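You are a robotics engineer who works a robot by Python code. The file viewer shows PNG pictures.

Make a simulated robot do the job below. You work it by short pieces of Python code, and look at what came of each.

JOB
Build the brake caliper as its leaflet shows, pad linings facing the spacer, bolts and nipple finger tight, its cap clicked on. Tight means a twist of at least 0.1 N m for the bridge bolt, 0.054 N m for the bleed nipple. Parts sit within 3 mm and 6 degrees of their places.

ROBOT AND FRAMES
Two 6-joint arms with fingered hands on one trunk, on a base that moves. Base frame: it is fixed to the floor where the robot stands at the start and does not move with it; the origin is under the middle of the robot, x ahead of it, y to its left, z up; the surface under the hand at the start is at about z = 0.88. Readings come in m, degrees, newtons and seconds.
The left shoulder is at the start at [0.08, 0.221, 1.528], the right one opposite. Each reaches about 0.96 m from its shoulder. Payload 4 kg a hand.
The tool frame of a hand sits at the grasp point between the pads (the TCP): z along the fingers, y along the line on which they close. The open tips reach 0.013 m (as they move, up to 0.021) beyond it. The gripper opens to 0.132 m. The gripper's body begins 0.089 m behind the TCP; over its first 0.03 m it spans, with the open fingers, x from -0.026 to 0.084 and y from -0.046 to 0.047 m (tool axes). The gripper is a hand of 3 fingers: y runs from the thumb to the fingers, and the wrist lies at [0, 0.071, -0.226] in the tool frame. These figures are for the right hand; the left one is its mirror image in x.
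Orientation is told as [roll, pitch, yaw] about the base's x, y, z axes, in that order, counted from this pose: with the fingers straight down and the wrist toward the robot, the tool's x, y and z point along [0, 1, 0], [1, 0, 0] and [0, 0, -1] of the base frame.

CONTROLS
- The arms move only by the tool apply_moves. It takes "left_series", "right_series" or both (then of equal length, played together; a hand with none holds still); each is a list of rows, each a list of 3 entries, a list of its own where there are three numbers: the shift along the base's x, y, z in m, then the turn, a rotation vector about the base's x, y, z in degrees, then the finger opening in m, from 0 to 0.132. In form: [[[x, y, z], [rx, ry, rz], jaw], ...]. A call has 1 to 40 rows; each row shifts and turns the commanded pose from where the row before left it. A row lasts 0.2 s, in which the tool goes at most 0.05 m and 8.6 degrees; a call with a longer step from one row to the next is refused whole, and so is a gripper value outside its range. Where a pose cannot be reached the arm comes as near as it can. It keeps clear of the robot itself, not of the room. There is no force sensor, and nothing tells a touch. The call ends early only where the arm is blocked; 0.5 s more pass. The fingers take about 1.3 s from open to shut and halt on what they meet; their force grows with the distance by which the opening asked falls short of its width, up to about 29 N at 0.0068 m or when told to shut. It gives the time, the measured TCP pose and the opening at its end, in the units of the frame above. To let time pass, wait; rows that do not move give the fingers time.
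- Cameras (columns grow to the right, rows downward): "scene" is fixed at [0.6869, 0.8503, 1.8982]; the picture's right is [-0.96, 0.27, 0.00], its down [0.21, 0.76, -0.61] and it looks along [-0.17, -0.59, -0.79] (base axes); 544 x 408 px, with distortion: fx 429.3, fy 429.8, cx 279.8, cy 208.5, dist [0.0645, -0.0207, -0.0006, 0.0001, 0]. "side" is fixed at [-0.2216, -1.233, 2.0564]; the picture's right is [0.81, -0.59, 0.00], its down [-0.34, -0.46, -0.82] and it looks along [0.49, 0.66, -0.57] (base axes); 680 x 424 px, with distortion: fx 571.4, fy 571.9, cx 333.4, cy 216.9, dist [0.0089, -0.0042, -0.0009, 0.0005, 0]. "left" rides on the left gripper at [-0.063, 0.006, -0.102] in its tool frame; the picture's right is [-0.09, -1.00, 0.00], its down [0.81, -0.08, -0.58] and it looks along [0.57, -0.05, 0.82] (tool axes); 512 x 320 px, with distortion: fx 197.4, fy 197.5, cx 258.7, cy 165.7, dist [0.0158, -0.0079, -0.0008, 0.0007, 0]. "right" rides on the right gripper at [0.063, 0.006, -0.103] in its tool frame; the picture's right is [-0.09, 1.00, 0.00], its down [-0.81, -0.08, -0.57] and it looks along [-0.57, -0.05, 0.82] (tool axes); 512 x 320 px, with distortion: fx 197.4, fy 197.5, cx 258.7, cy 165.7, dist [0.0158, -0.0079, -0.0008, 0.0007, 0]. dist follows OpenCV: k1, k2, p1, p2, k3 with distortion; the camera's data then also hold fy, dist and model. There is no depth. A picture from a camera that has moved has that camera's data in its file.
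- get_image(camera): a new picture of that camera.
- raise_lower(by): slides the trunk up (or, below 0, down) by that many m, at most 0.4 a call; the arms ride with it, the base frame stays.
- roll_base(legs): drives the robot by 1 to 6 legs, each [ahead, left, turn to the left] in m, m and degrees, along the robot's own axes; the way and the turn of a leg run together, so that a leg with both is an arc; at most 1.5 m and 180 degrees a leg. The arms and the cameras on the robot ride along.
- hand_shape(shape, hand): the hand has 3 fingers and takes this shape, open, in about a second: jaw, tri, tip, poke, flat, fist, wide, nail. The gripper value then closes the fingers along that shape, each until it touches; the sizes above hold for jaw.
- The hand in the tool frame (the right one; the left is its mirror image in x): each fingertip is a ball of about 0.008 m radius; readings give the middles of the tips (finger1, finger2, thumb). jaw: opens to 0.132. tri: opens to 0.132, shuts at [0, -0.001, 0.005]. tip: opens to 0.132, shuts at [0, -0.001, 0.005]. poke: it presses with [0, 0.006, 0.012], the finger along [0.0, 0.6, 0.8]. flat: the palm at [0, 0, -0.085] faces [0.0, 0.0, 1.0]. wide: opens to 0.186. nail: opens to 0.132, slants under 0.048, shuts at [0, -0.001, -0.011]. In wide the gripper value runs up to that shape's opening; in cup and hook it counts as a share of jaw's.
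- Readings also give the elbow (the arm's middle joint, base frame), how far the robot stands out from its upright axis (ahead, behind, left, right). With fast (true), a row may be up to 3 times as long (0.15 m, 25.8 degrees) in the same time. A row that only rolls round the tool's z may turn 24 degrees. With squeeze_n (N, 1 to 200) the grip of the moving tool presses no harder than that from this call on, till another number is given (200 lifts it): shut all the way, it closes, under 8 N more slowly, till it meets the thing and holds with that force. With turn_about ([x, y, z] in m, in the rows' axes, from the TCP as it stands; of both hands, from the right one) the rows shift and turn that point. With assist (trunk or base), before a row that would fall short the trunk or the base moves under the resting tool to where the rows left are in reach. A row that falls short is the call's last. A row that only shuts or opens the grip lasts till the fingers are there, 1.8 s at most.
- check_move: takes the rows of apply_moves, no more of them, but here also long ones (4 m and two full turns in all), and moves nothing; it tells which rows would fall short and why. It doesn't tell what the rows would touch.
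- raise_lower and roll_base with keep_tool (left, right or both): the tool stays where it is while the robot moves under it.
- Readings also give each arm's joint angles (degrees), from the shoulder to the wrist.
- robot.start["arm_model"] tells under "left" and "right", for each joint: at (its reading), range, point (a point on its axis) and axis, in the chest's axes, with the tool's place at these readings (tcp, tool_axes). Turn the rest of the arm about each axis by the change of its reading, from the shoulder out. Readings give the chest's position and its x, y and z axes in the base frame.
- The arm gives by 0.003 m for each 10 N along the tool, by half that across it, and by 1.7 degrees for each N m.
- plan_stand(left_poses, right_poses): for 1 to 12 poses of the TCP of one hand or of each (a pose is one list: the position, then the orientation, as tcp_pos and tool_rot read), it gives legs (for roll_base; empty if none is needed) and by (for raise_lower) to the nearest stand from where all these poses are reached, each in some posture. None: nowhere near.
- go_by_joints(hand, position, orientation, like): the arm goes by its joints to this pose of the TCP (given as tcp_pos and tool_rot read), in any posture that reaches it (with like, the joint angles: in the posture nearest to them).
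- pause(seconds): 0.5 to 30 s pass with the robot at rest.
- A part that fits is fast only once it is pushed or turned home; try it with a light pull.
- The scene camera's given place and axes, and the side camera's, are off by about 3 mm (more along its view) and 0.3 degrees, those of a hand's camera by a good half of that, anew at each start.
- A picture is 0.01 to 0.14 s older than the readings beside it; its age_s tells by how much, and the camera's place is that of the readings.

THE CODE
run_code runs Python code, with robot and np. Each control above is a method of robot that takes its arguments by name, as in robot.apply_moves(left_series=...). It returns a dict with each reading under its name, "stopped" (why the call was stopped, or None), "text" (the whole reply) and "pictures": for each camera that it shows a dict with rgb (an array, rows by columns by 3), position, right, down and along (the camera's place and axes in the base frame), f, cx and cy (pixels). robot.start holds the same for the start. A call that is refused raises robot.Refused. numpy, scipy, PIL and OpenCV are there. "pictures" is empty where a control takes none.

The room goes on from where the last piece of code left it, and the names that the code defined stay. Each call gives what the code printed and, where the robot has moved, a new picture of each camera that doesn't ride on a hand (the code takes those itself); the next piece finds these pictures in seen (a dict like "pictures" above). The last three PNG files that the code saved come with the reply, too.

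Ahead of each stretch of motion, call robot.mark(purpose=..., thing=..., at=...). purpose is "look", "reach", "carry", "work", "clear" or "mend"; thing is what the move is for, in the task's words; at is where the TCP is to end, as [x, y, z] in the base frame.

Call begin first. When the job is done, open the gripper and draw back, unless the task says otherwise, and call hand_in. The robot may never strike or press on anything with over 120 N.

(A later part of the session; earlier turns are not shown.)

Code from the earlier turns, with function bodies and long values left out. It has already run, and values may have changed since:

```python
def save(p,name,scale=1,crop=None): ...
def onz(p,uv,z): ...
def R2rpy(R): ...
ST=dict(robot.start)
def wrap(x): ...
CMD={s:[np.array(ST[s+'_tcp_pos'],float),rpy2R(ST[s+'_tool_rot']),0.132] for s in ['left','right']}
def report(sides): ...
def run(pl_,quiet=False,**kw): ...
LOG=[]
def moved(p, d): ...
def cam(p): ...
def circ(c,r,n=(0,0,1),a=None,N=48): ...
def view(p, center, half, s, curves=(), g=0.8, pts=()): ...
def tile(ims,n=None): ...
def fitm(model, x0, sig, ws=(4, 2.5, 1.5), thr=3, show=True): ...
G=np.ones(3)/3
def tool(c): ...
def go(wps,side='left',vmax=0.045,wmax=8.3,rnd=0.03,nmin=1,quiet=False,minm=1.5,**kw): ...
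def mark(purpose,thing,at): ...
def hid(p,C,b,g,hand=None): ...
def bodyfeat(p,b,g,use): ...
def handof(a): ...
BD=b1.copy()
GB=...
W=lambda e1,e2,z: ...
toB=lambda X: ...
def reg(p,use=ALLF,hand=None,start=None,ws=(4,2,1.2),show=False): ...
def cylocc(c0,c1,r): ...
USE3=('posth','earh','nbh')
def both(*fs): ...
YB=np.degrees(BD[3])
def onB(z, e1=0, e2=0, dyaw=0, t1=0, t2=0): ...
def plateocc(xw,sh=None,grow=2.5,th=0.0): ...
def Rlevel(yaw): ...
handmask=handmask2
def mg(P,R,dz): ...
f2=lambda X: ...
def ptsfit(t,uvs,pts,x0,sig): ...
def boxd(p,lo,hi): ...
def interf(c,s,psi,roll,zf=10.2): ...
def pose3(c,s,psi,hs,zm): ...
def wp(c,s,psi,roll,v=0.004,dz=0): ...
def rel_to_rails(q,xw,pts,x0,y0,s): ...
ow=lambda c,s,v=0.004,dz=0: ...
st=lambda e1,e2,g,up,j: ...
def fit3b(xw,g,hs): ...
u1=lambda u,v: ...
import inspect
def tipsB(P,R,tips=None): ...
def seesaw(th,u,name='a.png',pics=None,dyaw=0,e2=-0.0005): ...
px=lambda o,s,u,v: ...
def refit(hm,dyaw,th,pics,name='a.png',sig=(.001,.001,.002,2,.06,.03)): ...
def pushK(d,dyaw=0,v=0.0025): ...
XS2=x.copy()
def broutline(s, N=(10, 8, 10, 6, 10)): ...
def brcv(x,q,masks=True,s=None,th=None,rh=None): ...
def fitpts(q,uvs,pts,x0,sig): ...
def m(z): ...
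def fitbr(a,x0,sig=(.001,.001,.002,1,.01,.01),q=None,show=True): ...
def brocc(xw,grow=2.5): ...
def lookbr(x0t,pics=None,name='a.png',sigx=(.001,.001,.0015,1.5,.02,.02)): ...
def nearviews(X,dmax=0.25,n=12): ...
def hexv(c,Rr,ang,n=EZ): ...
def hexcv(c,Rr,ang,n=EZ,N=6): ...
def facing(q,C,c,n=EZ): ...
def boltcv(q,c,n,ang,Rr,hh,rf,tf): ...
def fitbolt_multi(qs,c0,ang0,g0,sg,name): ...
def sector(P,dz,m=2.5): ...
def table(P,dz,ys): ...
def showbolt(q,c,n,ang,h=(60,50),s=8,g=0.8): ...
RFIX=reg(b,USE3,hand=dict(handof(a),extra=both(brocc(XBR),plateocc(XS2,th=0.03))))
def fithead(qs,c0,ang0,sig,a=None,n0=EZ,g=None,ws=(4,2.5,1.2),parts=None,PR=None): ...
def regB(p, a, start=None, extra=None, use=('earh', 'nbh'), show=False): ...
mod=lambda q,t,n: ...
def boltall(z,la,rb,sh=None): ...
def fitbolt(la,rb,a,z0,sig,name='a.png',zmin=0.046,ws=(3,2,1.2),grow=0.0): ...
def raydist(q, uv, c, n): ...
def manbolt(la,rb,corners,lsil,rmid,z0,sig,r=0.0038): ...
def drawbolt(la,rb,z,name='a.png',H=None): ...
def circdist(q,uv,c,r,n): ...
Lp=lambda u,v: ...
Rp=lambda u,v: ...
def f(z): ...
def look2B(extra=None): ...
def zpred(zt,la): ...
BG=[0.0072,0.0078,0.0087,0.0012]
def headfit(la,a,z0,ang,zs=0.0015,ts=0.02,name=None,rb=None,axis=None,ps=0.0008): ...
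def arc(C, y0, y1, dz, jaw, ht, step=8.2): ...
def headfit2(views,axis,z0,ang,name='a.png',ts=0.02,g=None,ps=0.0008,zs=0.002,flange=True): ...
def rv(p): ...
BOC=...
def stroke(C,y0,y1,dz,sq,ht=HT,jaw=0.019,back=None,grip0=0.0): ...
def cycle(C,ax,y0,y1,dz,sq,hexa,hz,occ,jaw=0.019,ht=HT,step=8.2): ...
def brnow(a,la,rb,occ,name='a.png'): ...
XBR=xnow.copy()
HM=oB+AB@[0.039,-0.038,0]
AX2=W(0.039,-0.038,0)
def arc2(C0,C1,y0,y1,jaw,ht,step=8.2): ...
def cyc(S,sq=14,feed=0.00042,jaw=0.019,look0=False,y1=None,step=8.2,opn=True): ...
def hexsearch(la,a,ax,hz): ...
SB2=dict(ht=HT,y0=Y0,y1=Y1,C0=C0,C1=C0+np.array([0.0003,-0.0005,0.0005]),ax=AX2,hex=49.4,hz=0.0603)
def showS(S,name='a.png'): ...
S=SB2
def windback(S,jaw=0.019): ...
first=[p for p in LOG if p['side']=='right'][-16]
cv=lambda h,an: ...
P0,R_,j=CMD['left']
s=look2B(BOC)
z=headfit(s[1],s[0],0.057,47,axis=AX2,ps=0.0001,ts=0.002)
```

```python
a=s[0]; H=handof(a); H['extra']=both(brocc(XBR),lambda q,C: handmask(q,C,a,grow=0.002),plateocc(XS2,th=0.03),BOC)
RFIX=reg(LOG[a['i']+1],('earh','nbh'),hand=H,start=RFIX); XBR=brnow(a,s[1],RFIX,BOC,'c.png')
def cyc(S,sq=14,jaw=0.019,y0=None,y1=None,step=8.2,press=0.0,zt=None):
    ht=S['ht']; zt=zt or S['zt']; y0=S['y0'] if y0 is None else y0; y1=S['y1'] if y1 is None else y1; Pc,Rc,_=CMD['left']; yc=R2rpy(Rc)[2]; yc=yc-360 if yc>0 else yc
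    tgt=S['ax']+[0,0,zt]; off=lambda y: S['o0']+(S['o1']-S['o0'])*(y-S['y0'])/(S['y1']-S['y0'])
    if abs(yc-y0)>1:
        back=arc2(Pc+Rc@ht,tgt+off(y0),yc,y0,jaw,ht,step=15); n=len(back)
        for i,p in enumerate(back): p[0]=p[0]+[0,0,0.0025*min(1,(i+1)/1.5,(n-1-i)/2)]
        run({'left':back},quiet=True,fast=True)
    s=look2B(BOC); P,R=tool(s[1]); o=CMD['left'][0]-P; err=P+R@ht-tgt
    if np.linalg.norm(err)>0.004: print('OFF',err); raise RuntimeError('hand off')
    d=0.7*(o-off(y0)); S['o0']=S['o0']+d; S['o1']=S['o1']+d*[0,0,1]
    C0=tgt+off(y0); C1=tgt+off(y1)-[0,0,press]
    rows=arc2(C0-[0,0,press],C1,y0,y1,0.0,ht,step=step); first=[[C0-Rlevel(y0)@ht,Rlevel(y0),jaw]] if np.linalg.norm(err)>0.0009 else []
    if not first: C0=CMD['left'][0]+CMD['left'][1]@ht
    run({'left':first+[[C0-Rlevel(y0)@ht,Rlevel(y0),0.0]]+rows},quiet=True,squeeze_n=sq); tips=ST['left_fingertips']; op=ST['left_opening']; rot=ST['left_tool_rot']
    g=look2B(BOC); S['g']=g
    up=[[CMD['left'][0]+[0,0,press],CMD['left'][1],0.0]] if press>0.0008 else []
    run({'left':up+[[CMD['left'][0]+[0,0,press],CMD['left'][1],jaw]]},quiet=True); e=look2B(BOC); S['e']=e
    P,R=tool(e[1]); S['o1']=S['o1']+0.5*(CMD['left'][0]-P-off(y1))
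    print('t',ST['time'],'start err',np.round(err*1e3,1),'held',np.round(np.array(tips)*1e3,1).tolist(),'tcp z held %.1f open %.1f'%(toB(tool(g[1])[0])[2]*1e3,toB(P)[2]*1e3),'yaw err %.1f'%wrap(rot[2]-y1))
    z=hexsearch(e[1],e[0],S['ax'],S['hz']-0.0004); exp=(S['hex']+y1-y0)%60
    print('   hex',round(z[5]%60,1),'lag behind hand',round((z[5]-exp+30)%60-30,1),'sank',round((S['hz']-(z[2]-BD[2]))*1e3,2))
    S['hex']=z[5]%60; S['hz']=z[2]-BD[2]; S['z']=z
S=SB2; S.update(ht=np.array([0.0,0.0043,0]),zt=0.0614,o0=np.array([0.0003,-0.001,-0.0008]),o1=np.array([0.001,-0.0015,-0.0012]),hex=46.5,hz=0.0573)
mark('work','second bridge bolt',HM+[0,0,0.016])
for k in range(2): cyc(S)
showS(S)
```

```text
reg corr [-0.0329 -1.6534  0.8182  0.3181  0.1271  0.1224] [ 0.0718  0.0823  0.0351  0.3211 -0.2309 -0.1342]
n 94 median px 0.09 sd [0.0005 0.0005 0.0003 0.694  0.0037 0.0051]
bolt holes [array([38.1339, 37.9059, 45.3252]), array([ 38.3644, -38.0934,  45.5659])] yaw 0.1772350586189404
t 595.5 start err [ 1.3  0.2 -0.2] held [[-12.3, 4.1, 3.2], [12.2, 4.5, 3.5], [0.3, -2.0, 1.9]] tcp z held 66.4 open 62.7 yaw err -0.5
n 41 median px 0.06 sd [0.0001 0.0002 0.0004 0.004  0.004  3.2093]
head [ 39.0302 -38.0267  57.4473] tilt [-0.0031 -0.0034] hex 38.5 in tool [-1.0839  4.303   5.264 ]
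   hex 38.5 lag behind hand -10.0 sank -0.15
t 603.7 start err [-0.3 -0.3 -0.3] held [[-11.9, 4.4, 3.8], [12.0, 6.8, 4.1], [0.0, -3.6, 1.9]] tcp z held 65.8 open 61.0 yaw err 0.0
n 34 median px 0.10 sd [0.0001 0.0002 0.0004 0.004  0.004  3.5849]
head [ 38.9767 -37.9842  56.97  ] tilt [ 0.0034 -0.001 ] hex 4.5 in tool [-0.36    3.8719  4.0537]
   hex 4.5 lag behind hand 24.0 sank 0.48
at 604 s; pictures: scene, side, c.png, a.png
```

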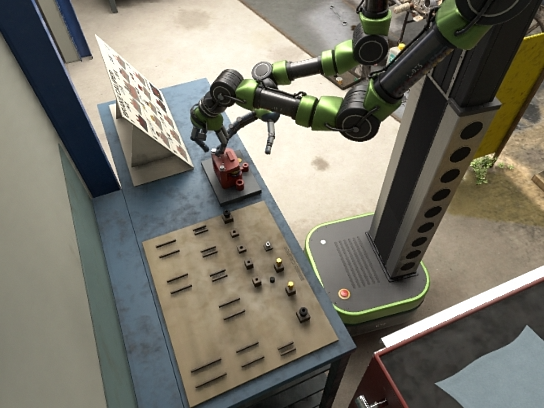

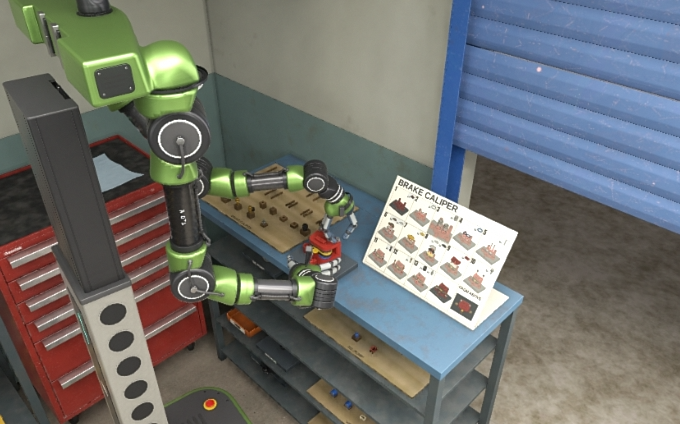

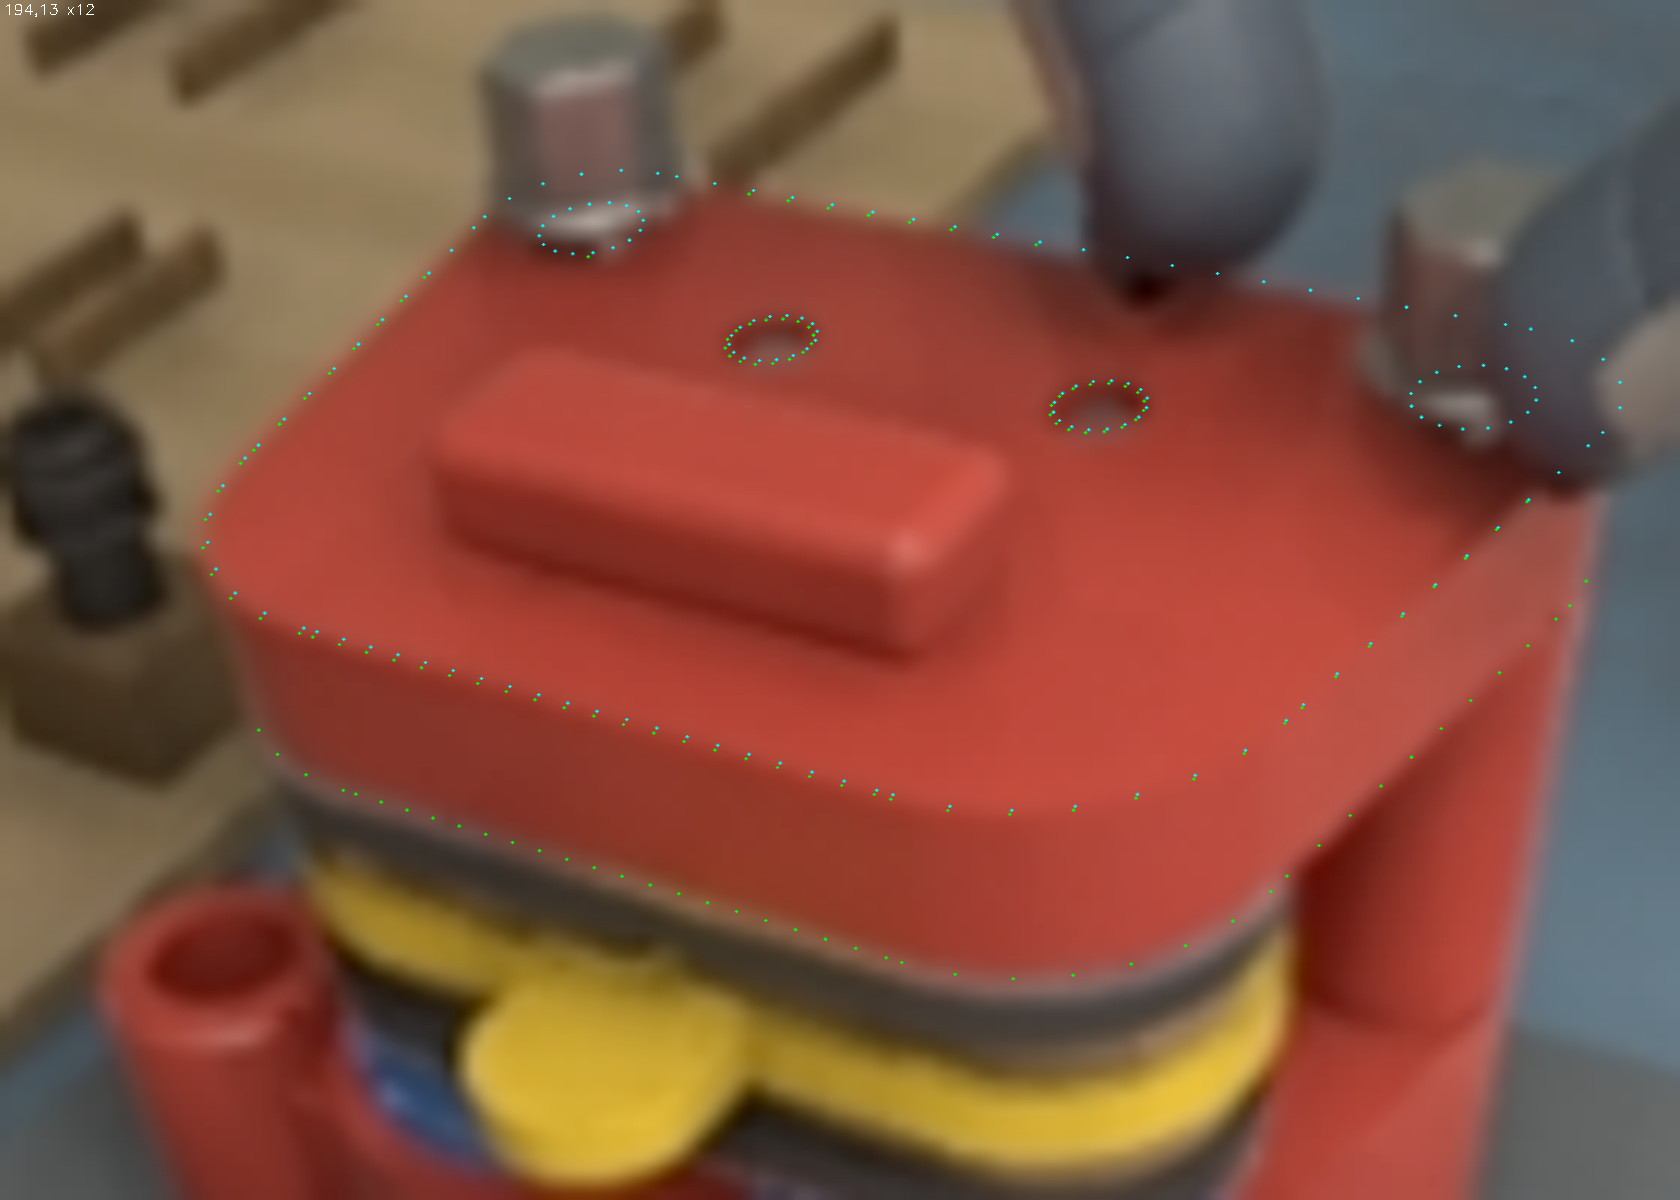

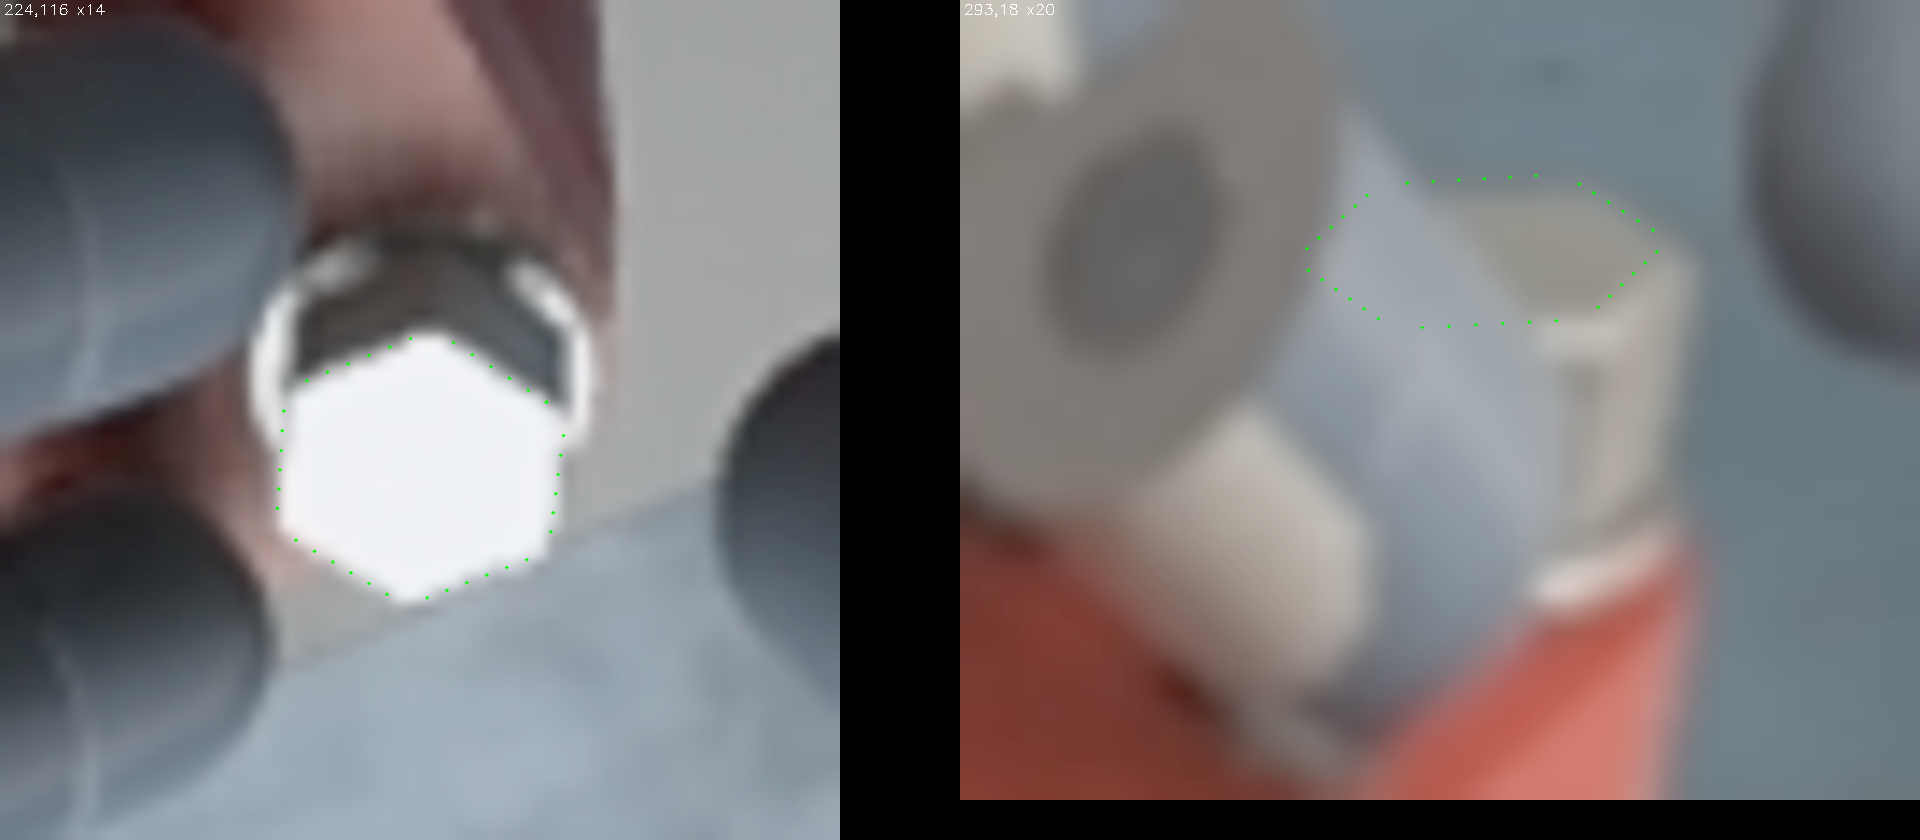

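```python
cyc(S,sq=5,press=0.0007,zt=0.0612,jaw=0.017)
showS(S)
g=S['g']; save(tile([view(g[1],AX2+[0,0,0.053],(36,32),12,g=0.7),view(g[2],AX2+[0,0,0.053],(26,22),18,g=0.6)]),'b.png')
```

```text
t 612.0 start err [-0.2 -1.1  0.2] held [[-12.1, 8.7, 5.7], [11.9, 10.4, 5.7], [-0.3, -10.0, 4.6]] tcp z held 60.5 open 60.9 yaw err -0.4
n 41 median px 0.19 sd [0.0002 0.0002 0.0005 0.004  0.004  4.2975]
head [ 38.9202 -37.965   56.6753] tilt [ 0.0031 -0.0027] hex 9.7 in tool [-0.6208  4.9755  4.2281]
   hex 9.7 lag behind hand 3.2 sank 0.29
at 612 s; pictures: scene, side, a.png, b.png
```

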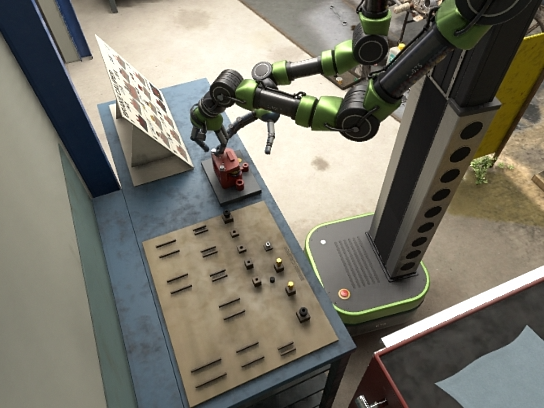

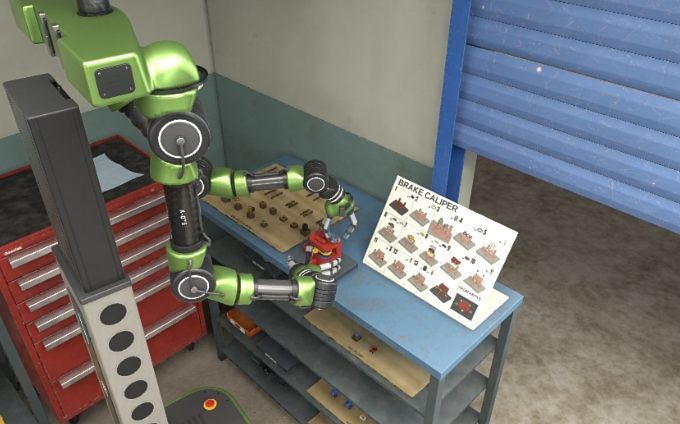

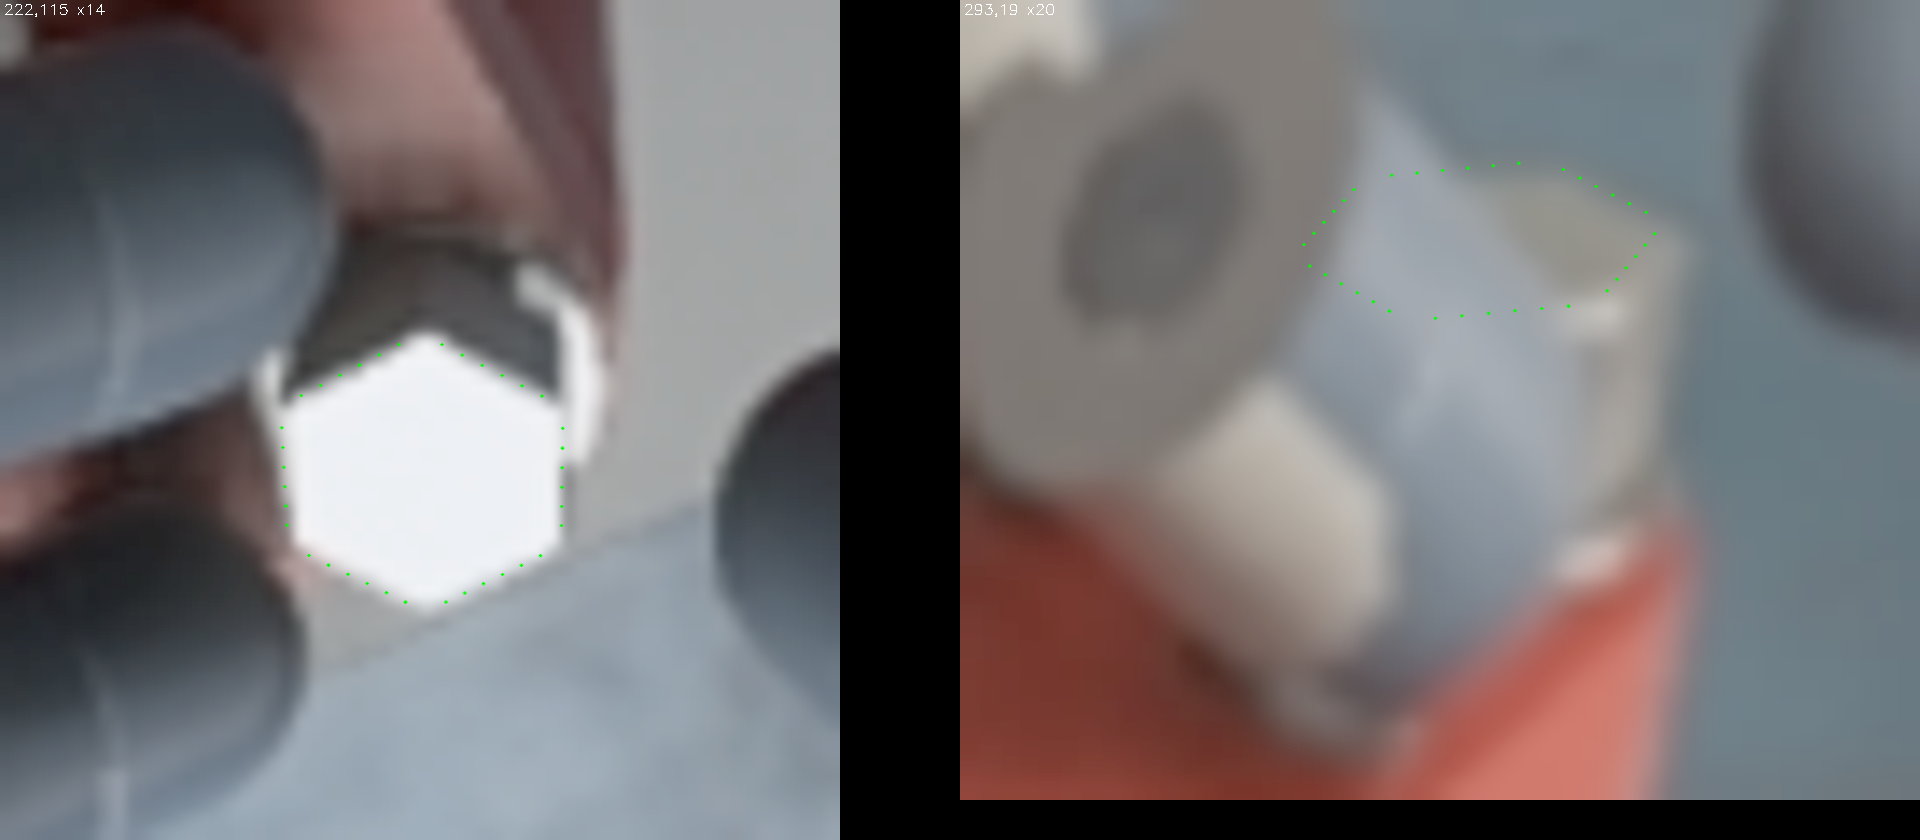

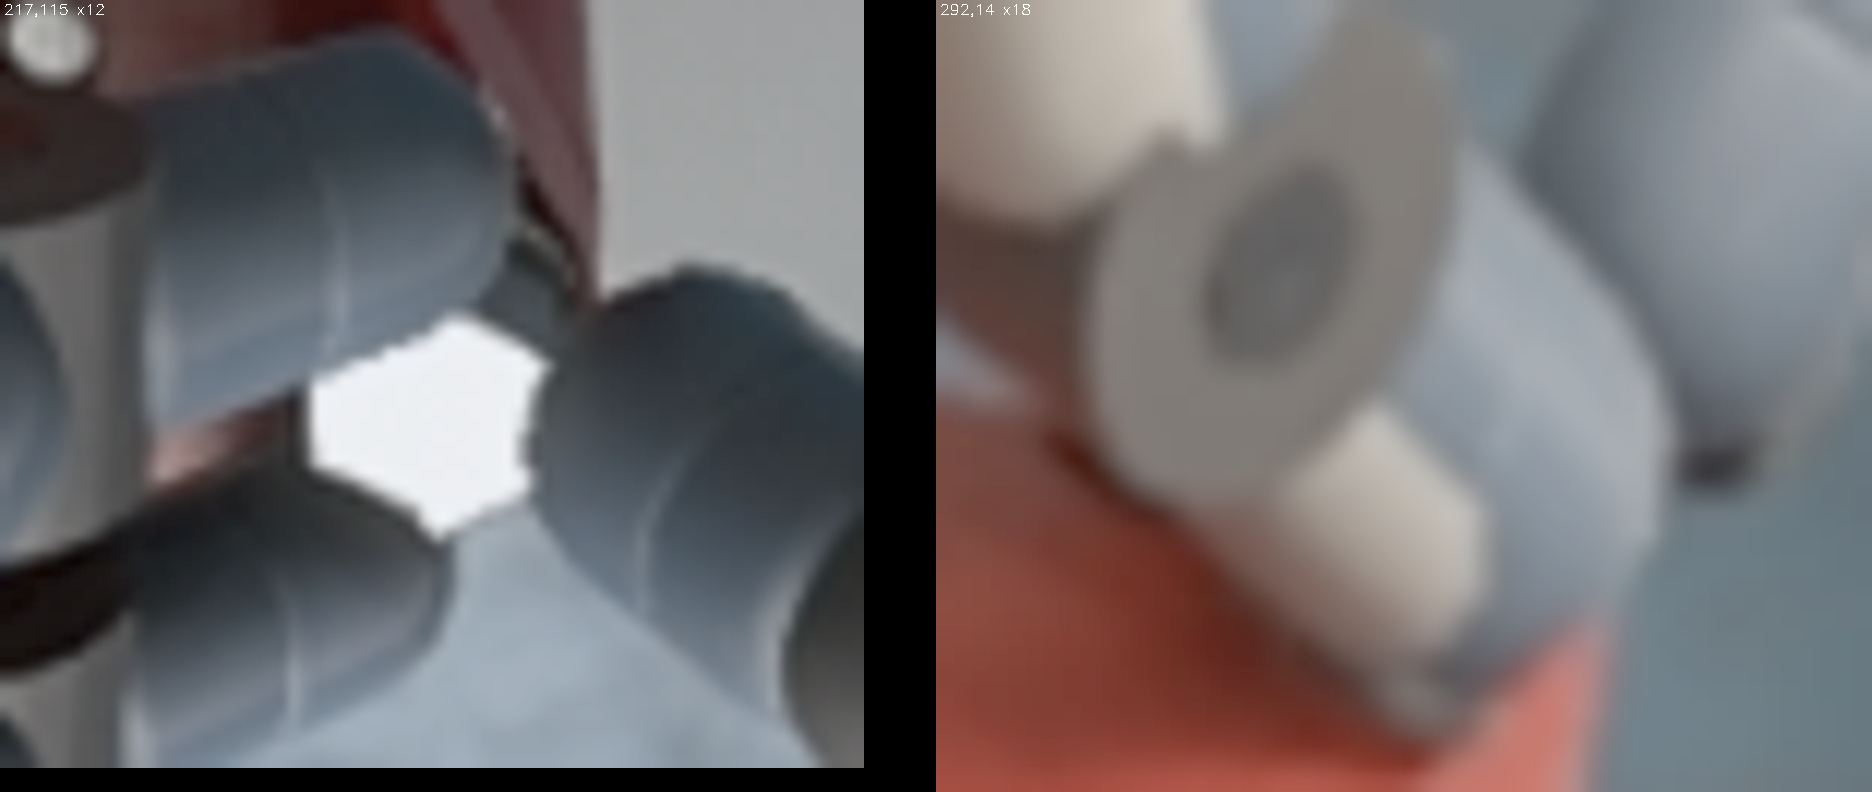

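```python
for k in range(5):
    h0=S['hex']; cyc(S,sq=5,press=0.0007,zt=0.0612,jaw=0.017)
    dh=(S['hex']-h0+30)%60-30
    if not 0.8<dh<9: break
showS(S)
```

```text
t 620.8 start err [ 0.5  1.3 -0.4] held [[-11.7, 8.9, 5.9], [11.9, 9.1, 6.0], [-0.2, -9.2, 4.3]] tcp z held 60.5 open 62.0 yaw err -0.4
n 41 median px 0.07 sd [0.0001 0.0002 0.0004 0.004  0.004  3.7521]
head [ 39.0069 -37.9944  56.4614] tilt [-0.0001 -0.0051] hex 13.5 in tool [-0.2783  4.418   5.5602]
   hex 13.5 lag behind hand 1.8 sank 0.21
t 628.9 start err [-0.  -0.1 -0.1] held [[-12.2, 9.5, 5.1], [12.5, 13.7, 4.1], [0.3, -7.5, 3.1]] tcp z held 63.2 open 61.3 yaw err -0.3
n 39 median px 0.09 sd [0.0001 0.0002 0.0004 0.004  0.004  3.4141]
head [ 38.9977 -37.9879  55.9201] tilt [0.0012 0.0025] hex 24.7 in tool [-1.1005  4.0644  5.3595]
   hex 24.7 lag behind hand 9.2 sank 0.54
at 629 s; pictures: scene, side, a.png
```

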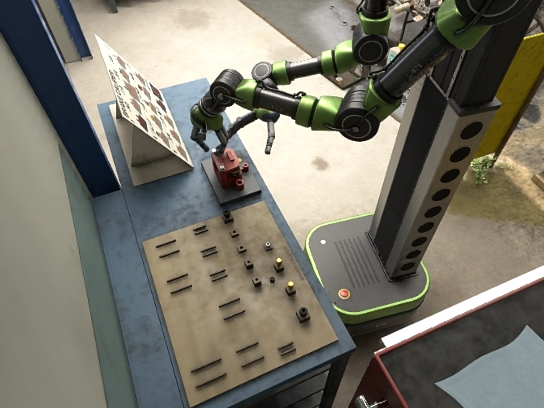

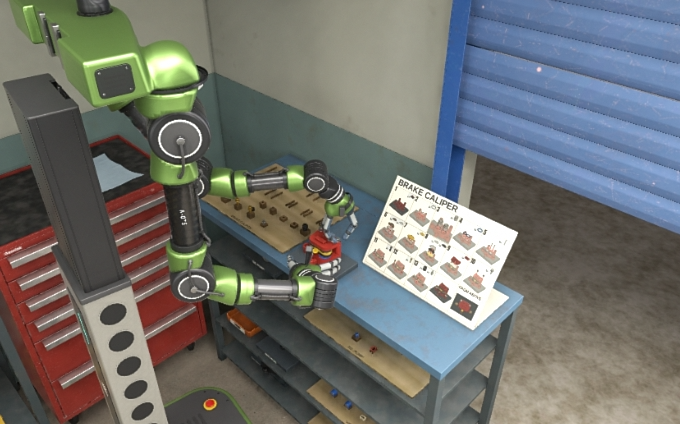

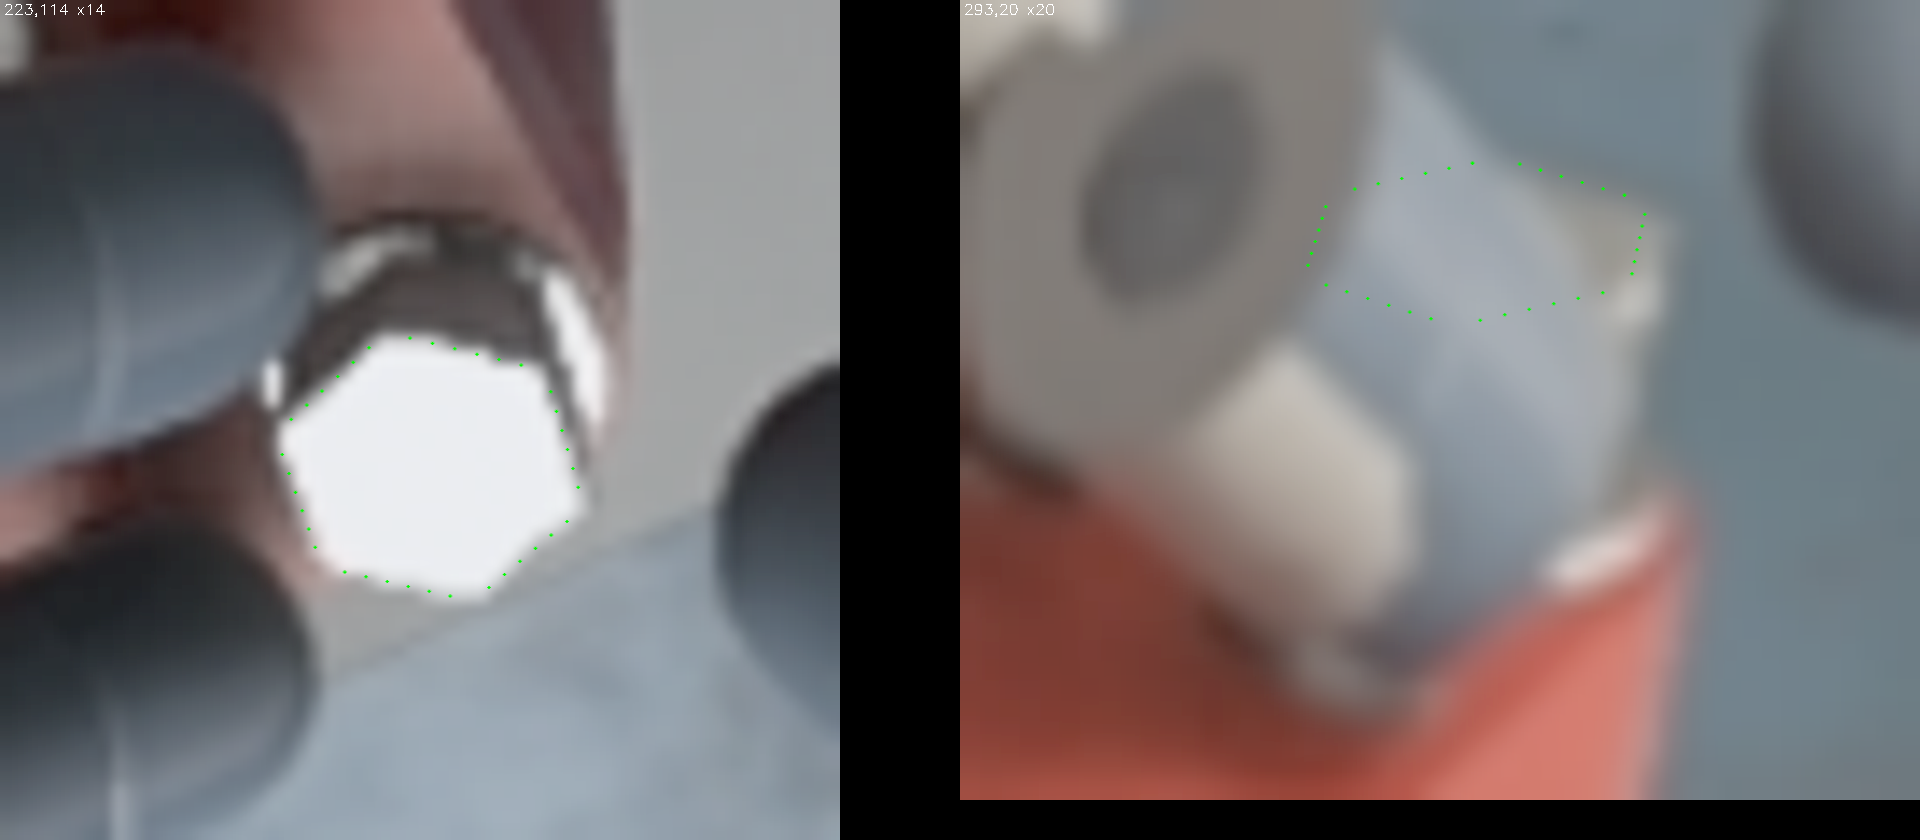

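```python
src=inspect.getsource(cyc).replace("for i,p in enumerate(back): p[0]=p[0]+[0,0,0.0025*min(1,(i+1)/1.5,(n-1-i)/2)]","back=back+[list(back[-1])]\n        for i,p in enumerate(back): p[0]=p[0]+[0,0,0.0025*min(1,(i+1)/1.5,(n-i)/1.5)]")
exec(src)
for k in range(3):
    h0=S['hex']; cyc(S,sq=5,press=0.0007,zt=0.0606,jaw=0.017)
    if S['hz']<0.0548: break
showS(S)
```

```text
t 637.1 start err [ 0.2 -1.3 -0.1] held [[-12.2, 8.3, 5.5], [12.0, 11.3, 4.1], [-0.8, -7.9, 3.3]] tcp z held 61.0 open 59.0 yaw err -0.3
n 40 median px 0.08 sd [0.0002 0.0002 0.0005 0.004  0.004  3.7125]
head [ 38.4677 -37.8917  54.3085] tilt [-0.0007 -0.0049] hex 5.7 in tool [0.0236 4.5007 4.7095]
   hex 5.7 lag behind hand -21.1 sank 1.61
at 637 s; pictures: scene, side, a.png
```

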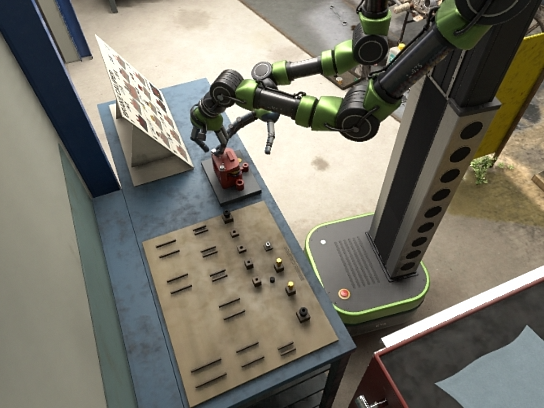

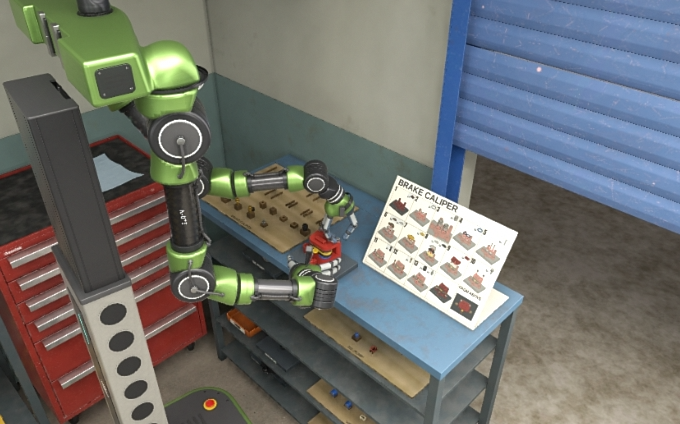

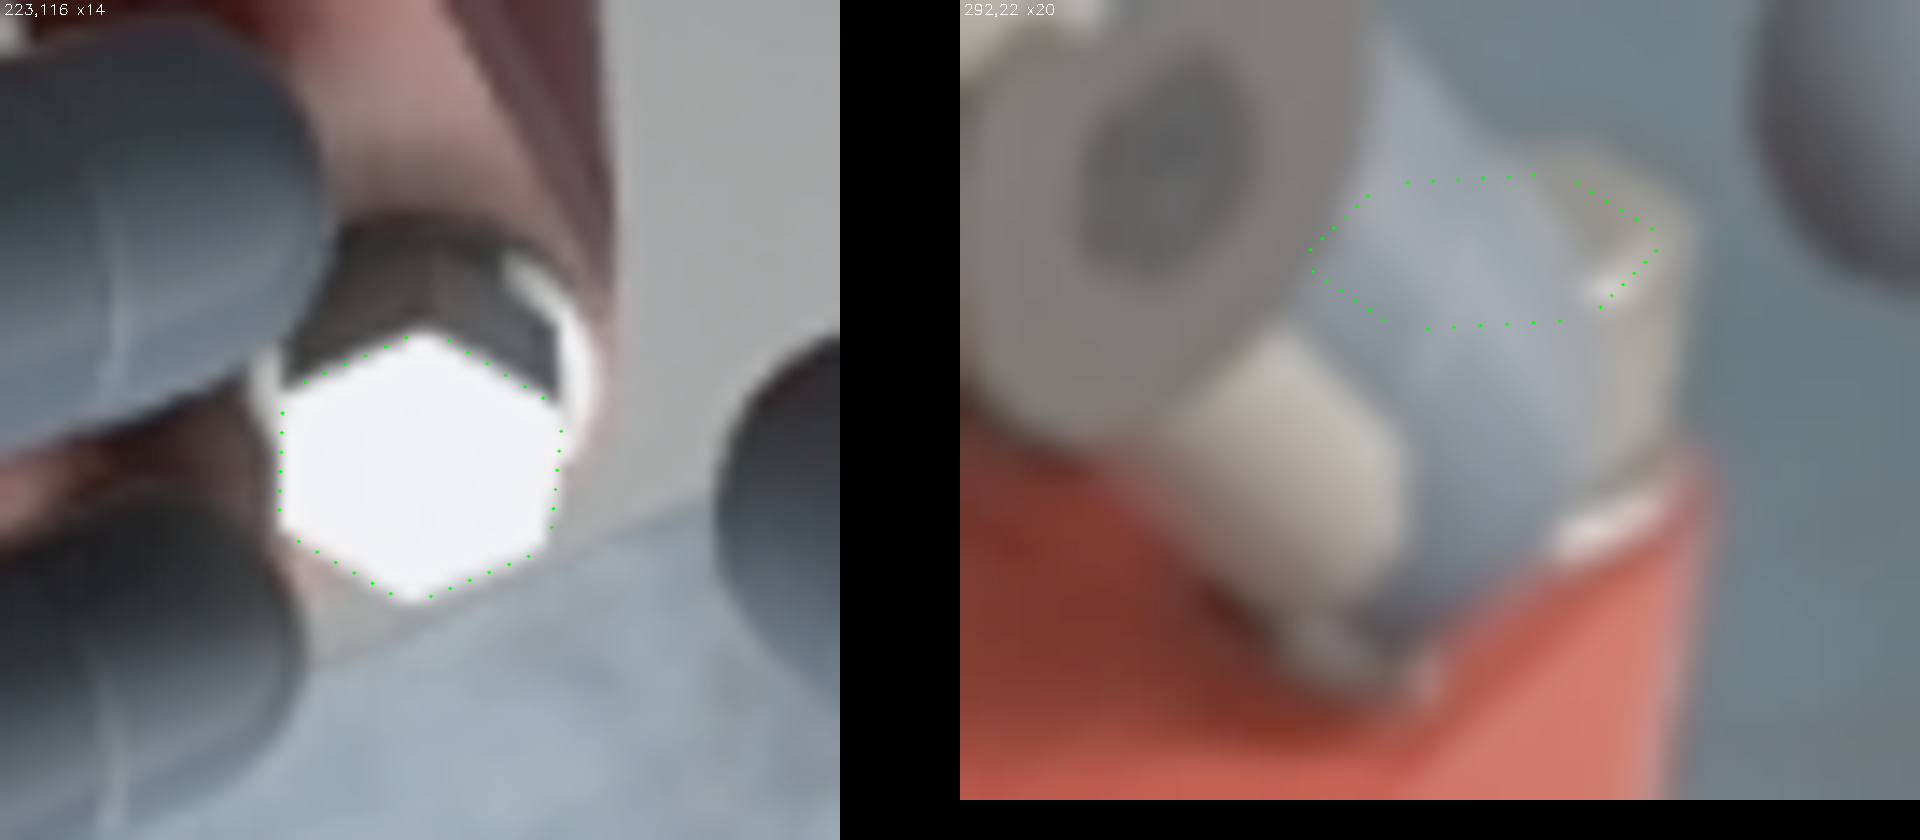

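```python
def regB(p,a,start=None,extra=None,use=('earh','nbh'),show=False):
    c=cam(p) if start is None else dict(start,rgb=p['rgb'],f32=p['f32']); H=handof(a)
    hm=lambda q,C: handmask(q,C,a,grow=0.002,PR=(H['P'],H['R']))
    H['extra']=both(brocc(XBR),hm,plateocc(XS2,th=0.03),*([extra] if extra else []))
    Fs=bodyfeat(c,BD,GB,use); fm=[m&hid(c,C,BD,GB,H) for C,m,k in Fs]
    Cs,Ms=brcv(XBR,c); Ms=[k&hm(c,C)&(extra(c,C) if extra else True) for C,k in zip(Cs,Ms)]; Ms[-1]=Ms[-1]&False
    def m(x):
        q=moved(c,x[:6]); xb=XBR.copy(); xb[:2]+=x[6:8]; xb[3]+=x[8]
        return [(q,C,G,True,k) for (C,_,_),k in zip(Fs,fm)]+[(q,C,'any',True,k) for C,k in zip(brcv(xb,q,False)[0],Ms)]
    x,E=fitm(m,np.zeros(9),[.0012]*3+[.002]*3+[.0004,.0004,0.3],ws=(4,2,1.2),thr=2.5,show=show); q=moved(c,x[:6]); q['feat']=np.vstack([k[1][k[4]] for k in m(x)]); q['corr']=x; return q
XBR[:3]=onB(0.0452,t1=-0.0176)[:3]*[1,1,0]+XBR[:3]*[0,0,1]; XBR[3]=YB
ls=[p for p in LOG[422:] if p['side']=='left']
for p in ls[3::3]:
    l=regB(p,p,extra=BOC); print(p['i'],p['open'],'tcp',np.round(toB(tool(l)[0])*1e3,1),'bridge',np.round(l['corr'][6:]*[1e3,1e3,1],2)); z=hexsearch(l,p,AX2,0.056)
save(view(l,W(0.01,0,0.03),(230,150),4,[l['feat']]),'a.png')
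```

```text
428 0.0182 tcp [ 42.2 -41.2  62.6] bridge [-0.53 -0.18  0.09]
n 42 median px 0.05 sd [0.0002 0.0002 0.0005 0.004  0.004  3.2696]
head [ 39.1489 -38.0465  57.1091] tilt [-0.0006 -0.0012] hex 38.7 in tool [-0.9534  4.3078  5.4924]
434 0.0182 tcp [ 42.5 -40.3  60.8] bridge [-0.35 -0.2   0.29]
n 35 median px 0.10 sd [0.0002 0.0002 0.0005 0.004  0.004  3.699 ]
head [ 39.2252 -38.0415  56.2963] tilt [0.0091 0.0017] hex 5.1 in tool [-0.0641  3.915   4.5623]
440 0.0178 tcp [ 42.9 -41.1  61. ] bridge [-0.57 -0.16  0.21]
n 42 median px 0.21 sd [0.0002 0.0002 0.0004 0.004  0.004  4.4331]
head [ 38.974  -37.9818  56.3013] tilt [ 0.0076 -0.0009] hex 10.3 in tool [-0.3764  4.9974  4.6428]
446 0.0175 tcp [ 42.9 -40.6  61.9] bridge [-0.45 -0.25  0.31]
n 41 median px 0.10 sd [0.0002 0.0002 0.0005 0.004  0.004  3.7051]
head [ 39.2006 -38.0336  56.0111] tilt [ 0.0046 -0.0021] hex 14.1 in tool [-0.0644  4.4468  5.9141]
452 0.0176 tcp [ 42.1 -41.1  61.1] bridge [-0.47 -0.24  0.19]
n 40 median px 0.11 sd [0.0002 0.0002 0.0005 0.004  0.004  3.3641]
head [ 39.1642 -38.0275  55.5223] tilt [0.0037 0.0022] hex 24.9 in tool [-0.9596  4.0928  5.6011]
458 0.0179 tcp [ 42.5 -40.   59. ] bridge [-0.55 -0.04  0.21]
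n 41 median px 0.07 sd [0.0003 0.0006 0.0011 0.004  0.004  3.929 ]
head [ 39.0877 -36.9415  55.5925] tilt [-0.0041 -0.0065] hex 7.3 in tool [-0.7044  4.5206  3.4285]
at 637 s; pictures: a.png
```

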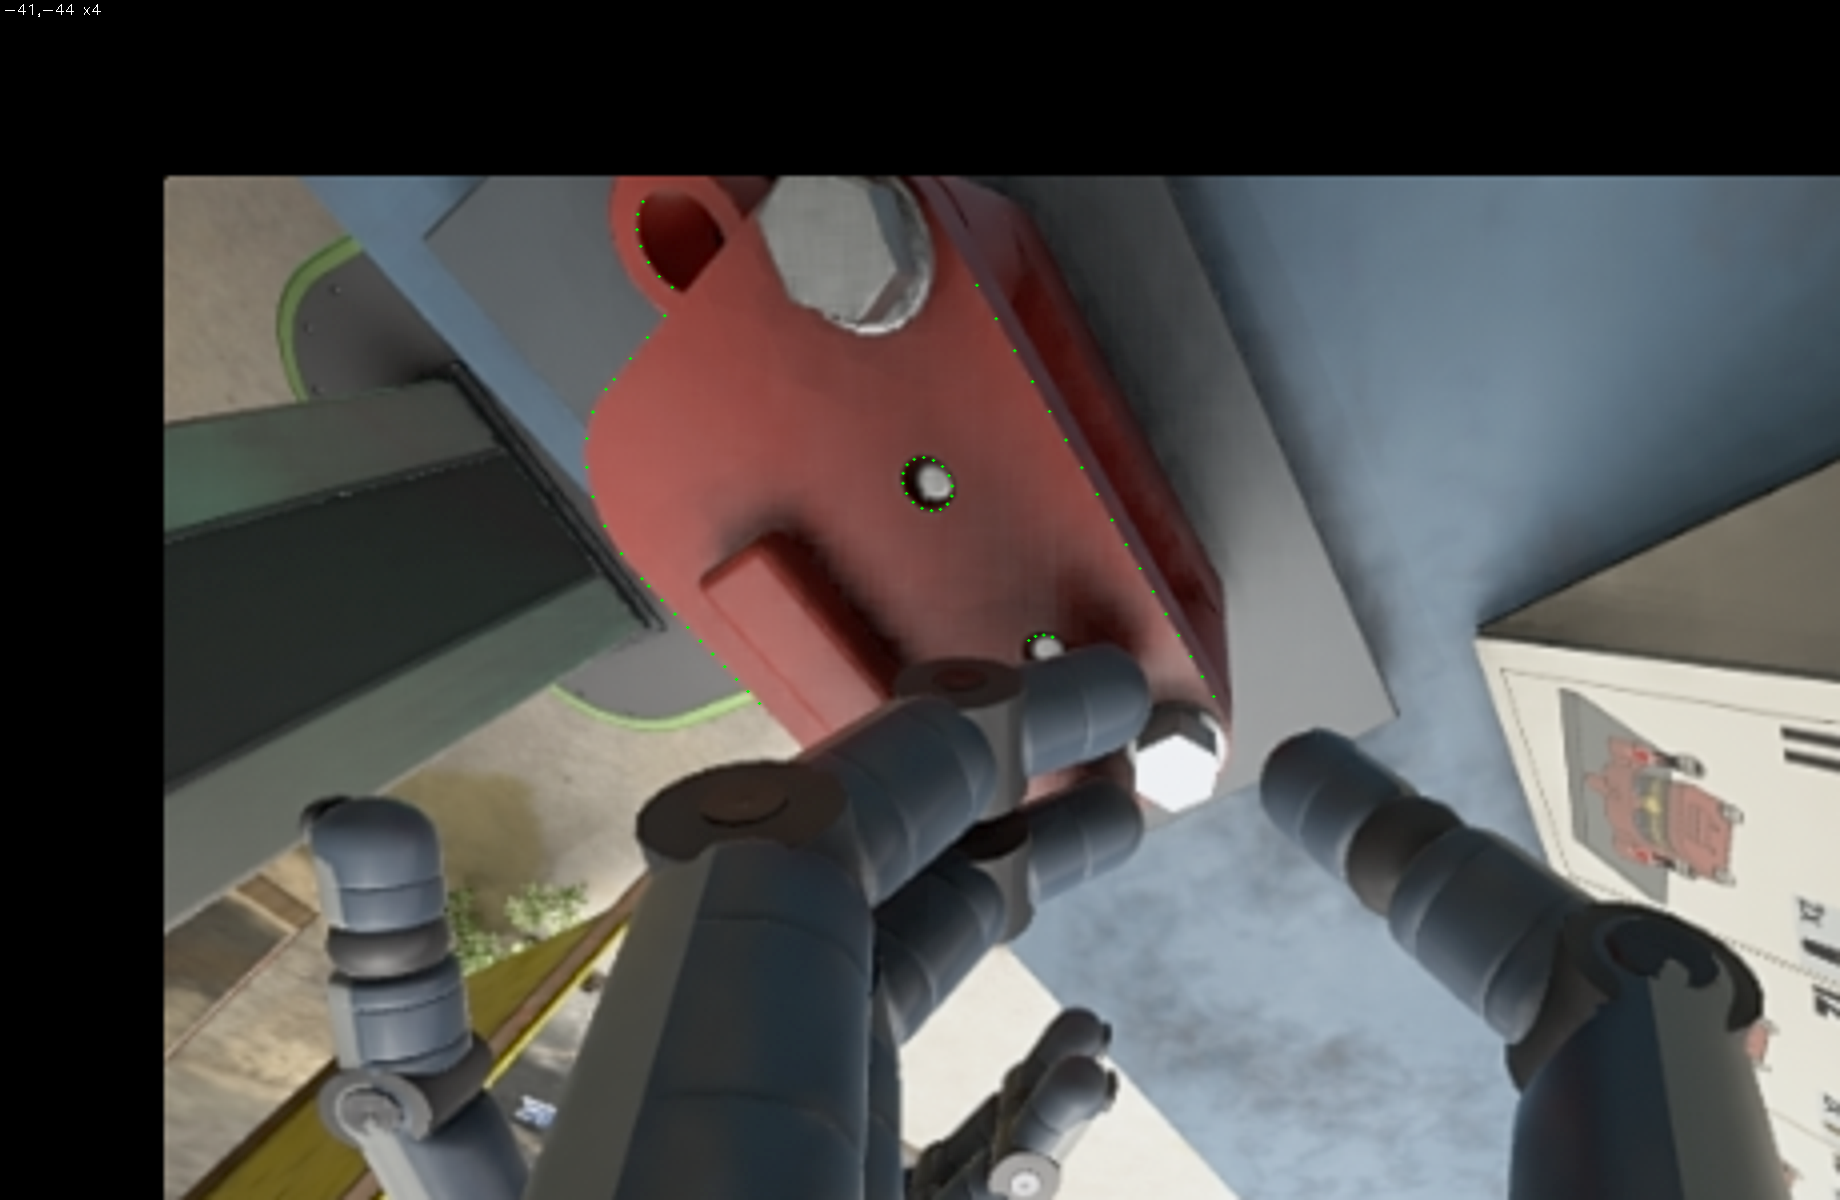

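```python
pa=[p for p in LOG[300:330] if p['side']=='left' and p['open']>0.07]
qs=[reg(p,USE3,hand=dict(handof(p),extra=both(plateocc(XS2,th=0.03),lambda q,C,p=p: handmask(q,C,p,grow=0.002)))) for p in (pa[0],[p for p in pa if abs(p['open']-0.0786)<0.0003][0])]
ZP=0.898-BD[2]
print(toB(onz(l,px((-41,-44),4,1398,716),0.898)[0])*1e3,toB(onz(l,px((-41,-44),4,426,238),0.898)[0])*1e3)
def plcv(g):
    f,bk,l_,r_,z=g; K=[W(f,l_,z),W(bk,l_,z),W(bk,r_,z),W(f,r_,z)]; t=np.linspace(0.03,0.97,24)[:,None]
    return [K[i]+(K[(i+1)%4]-K[i])*t for i in range(4)]
g0=np.array([-0.063,0.062,0.089,-0.089,ZP])
save(tile([view(q,W(0,0,0),(170,150),2,[np.vstack(plcv(g0))]) for q in qs]+[view(l,W(0,0,0),(170,150),2,[np.vstack(plcv(g0))])]),'a.png')
```

```text
[ 73.8349 -92.9994 -31.6034] [-57.6989  94.2985 -31.6034]
at 637 s; pictures: none, as the robot has not moved
```

```python
g0=np.array([-0.058,0.074,0.094,-0.093,ZP])
def plmask(q,C,p):
    ok=handmask(q,C,p,grow=0.003,PR=tool(q) if q is not RFIX and p['side']=='left' else None)
    return ok&cylocc(W(0.01,-0.02,-0.03),W(0.01,-0.02,0.04),0.05)(q,C)&cylocc(W(0.01,0.02,-0.03),W(0.01,0.02,0.04),0.05)(q,C)&cylocc(W(0,0.062,-0.03),W(0,0.062,0),0.014)(q,C)&cylocc(W(0,-0.062,-0.03),W(0,-0.062,0),0.014)(q,C)&cylocc(W(-0.044,0,-0.03),W(-0.044,0,0),0.011)(q,C)
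ps_=[pa[0],[p for p in pa if abs(p['open']-0.0786)<0.0003][0]]
K=[[plmask(q,C,p) for C in plcv(g0)] for q,p in zip(qs,ps_)]
m=lambda g:[(q,C,'any',False,k) for q,Kk in zip(qs,K) for C,k in zip(plcv(g),Kk)]
gp,E=fitm(m,g0,[.004]*4+[0.0003],ws=(5,3,1.5)); print(gp*1e3)
save(tile([view(q,W(0,0,0),(160,150),3,[np.vstack([k[1][k[4]] for k in m(gp) if k[0] is q])]) for q in qs]),'d.png')
```

```text
n 18 median px 0.07 sd [0.0003 0.0004 0.008  0.008  0.0006]
[-59.3421  75.1441  93.9988 -93.0001 -31.6225]
at 637 s; pictures: d.png
```

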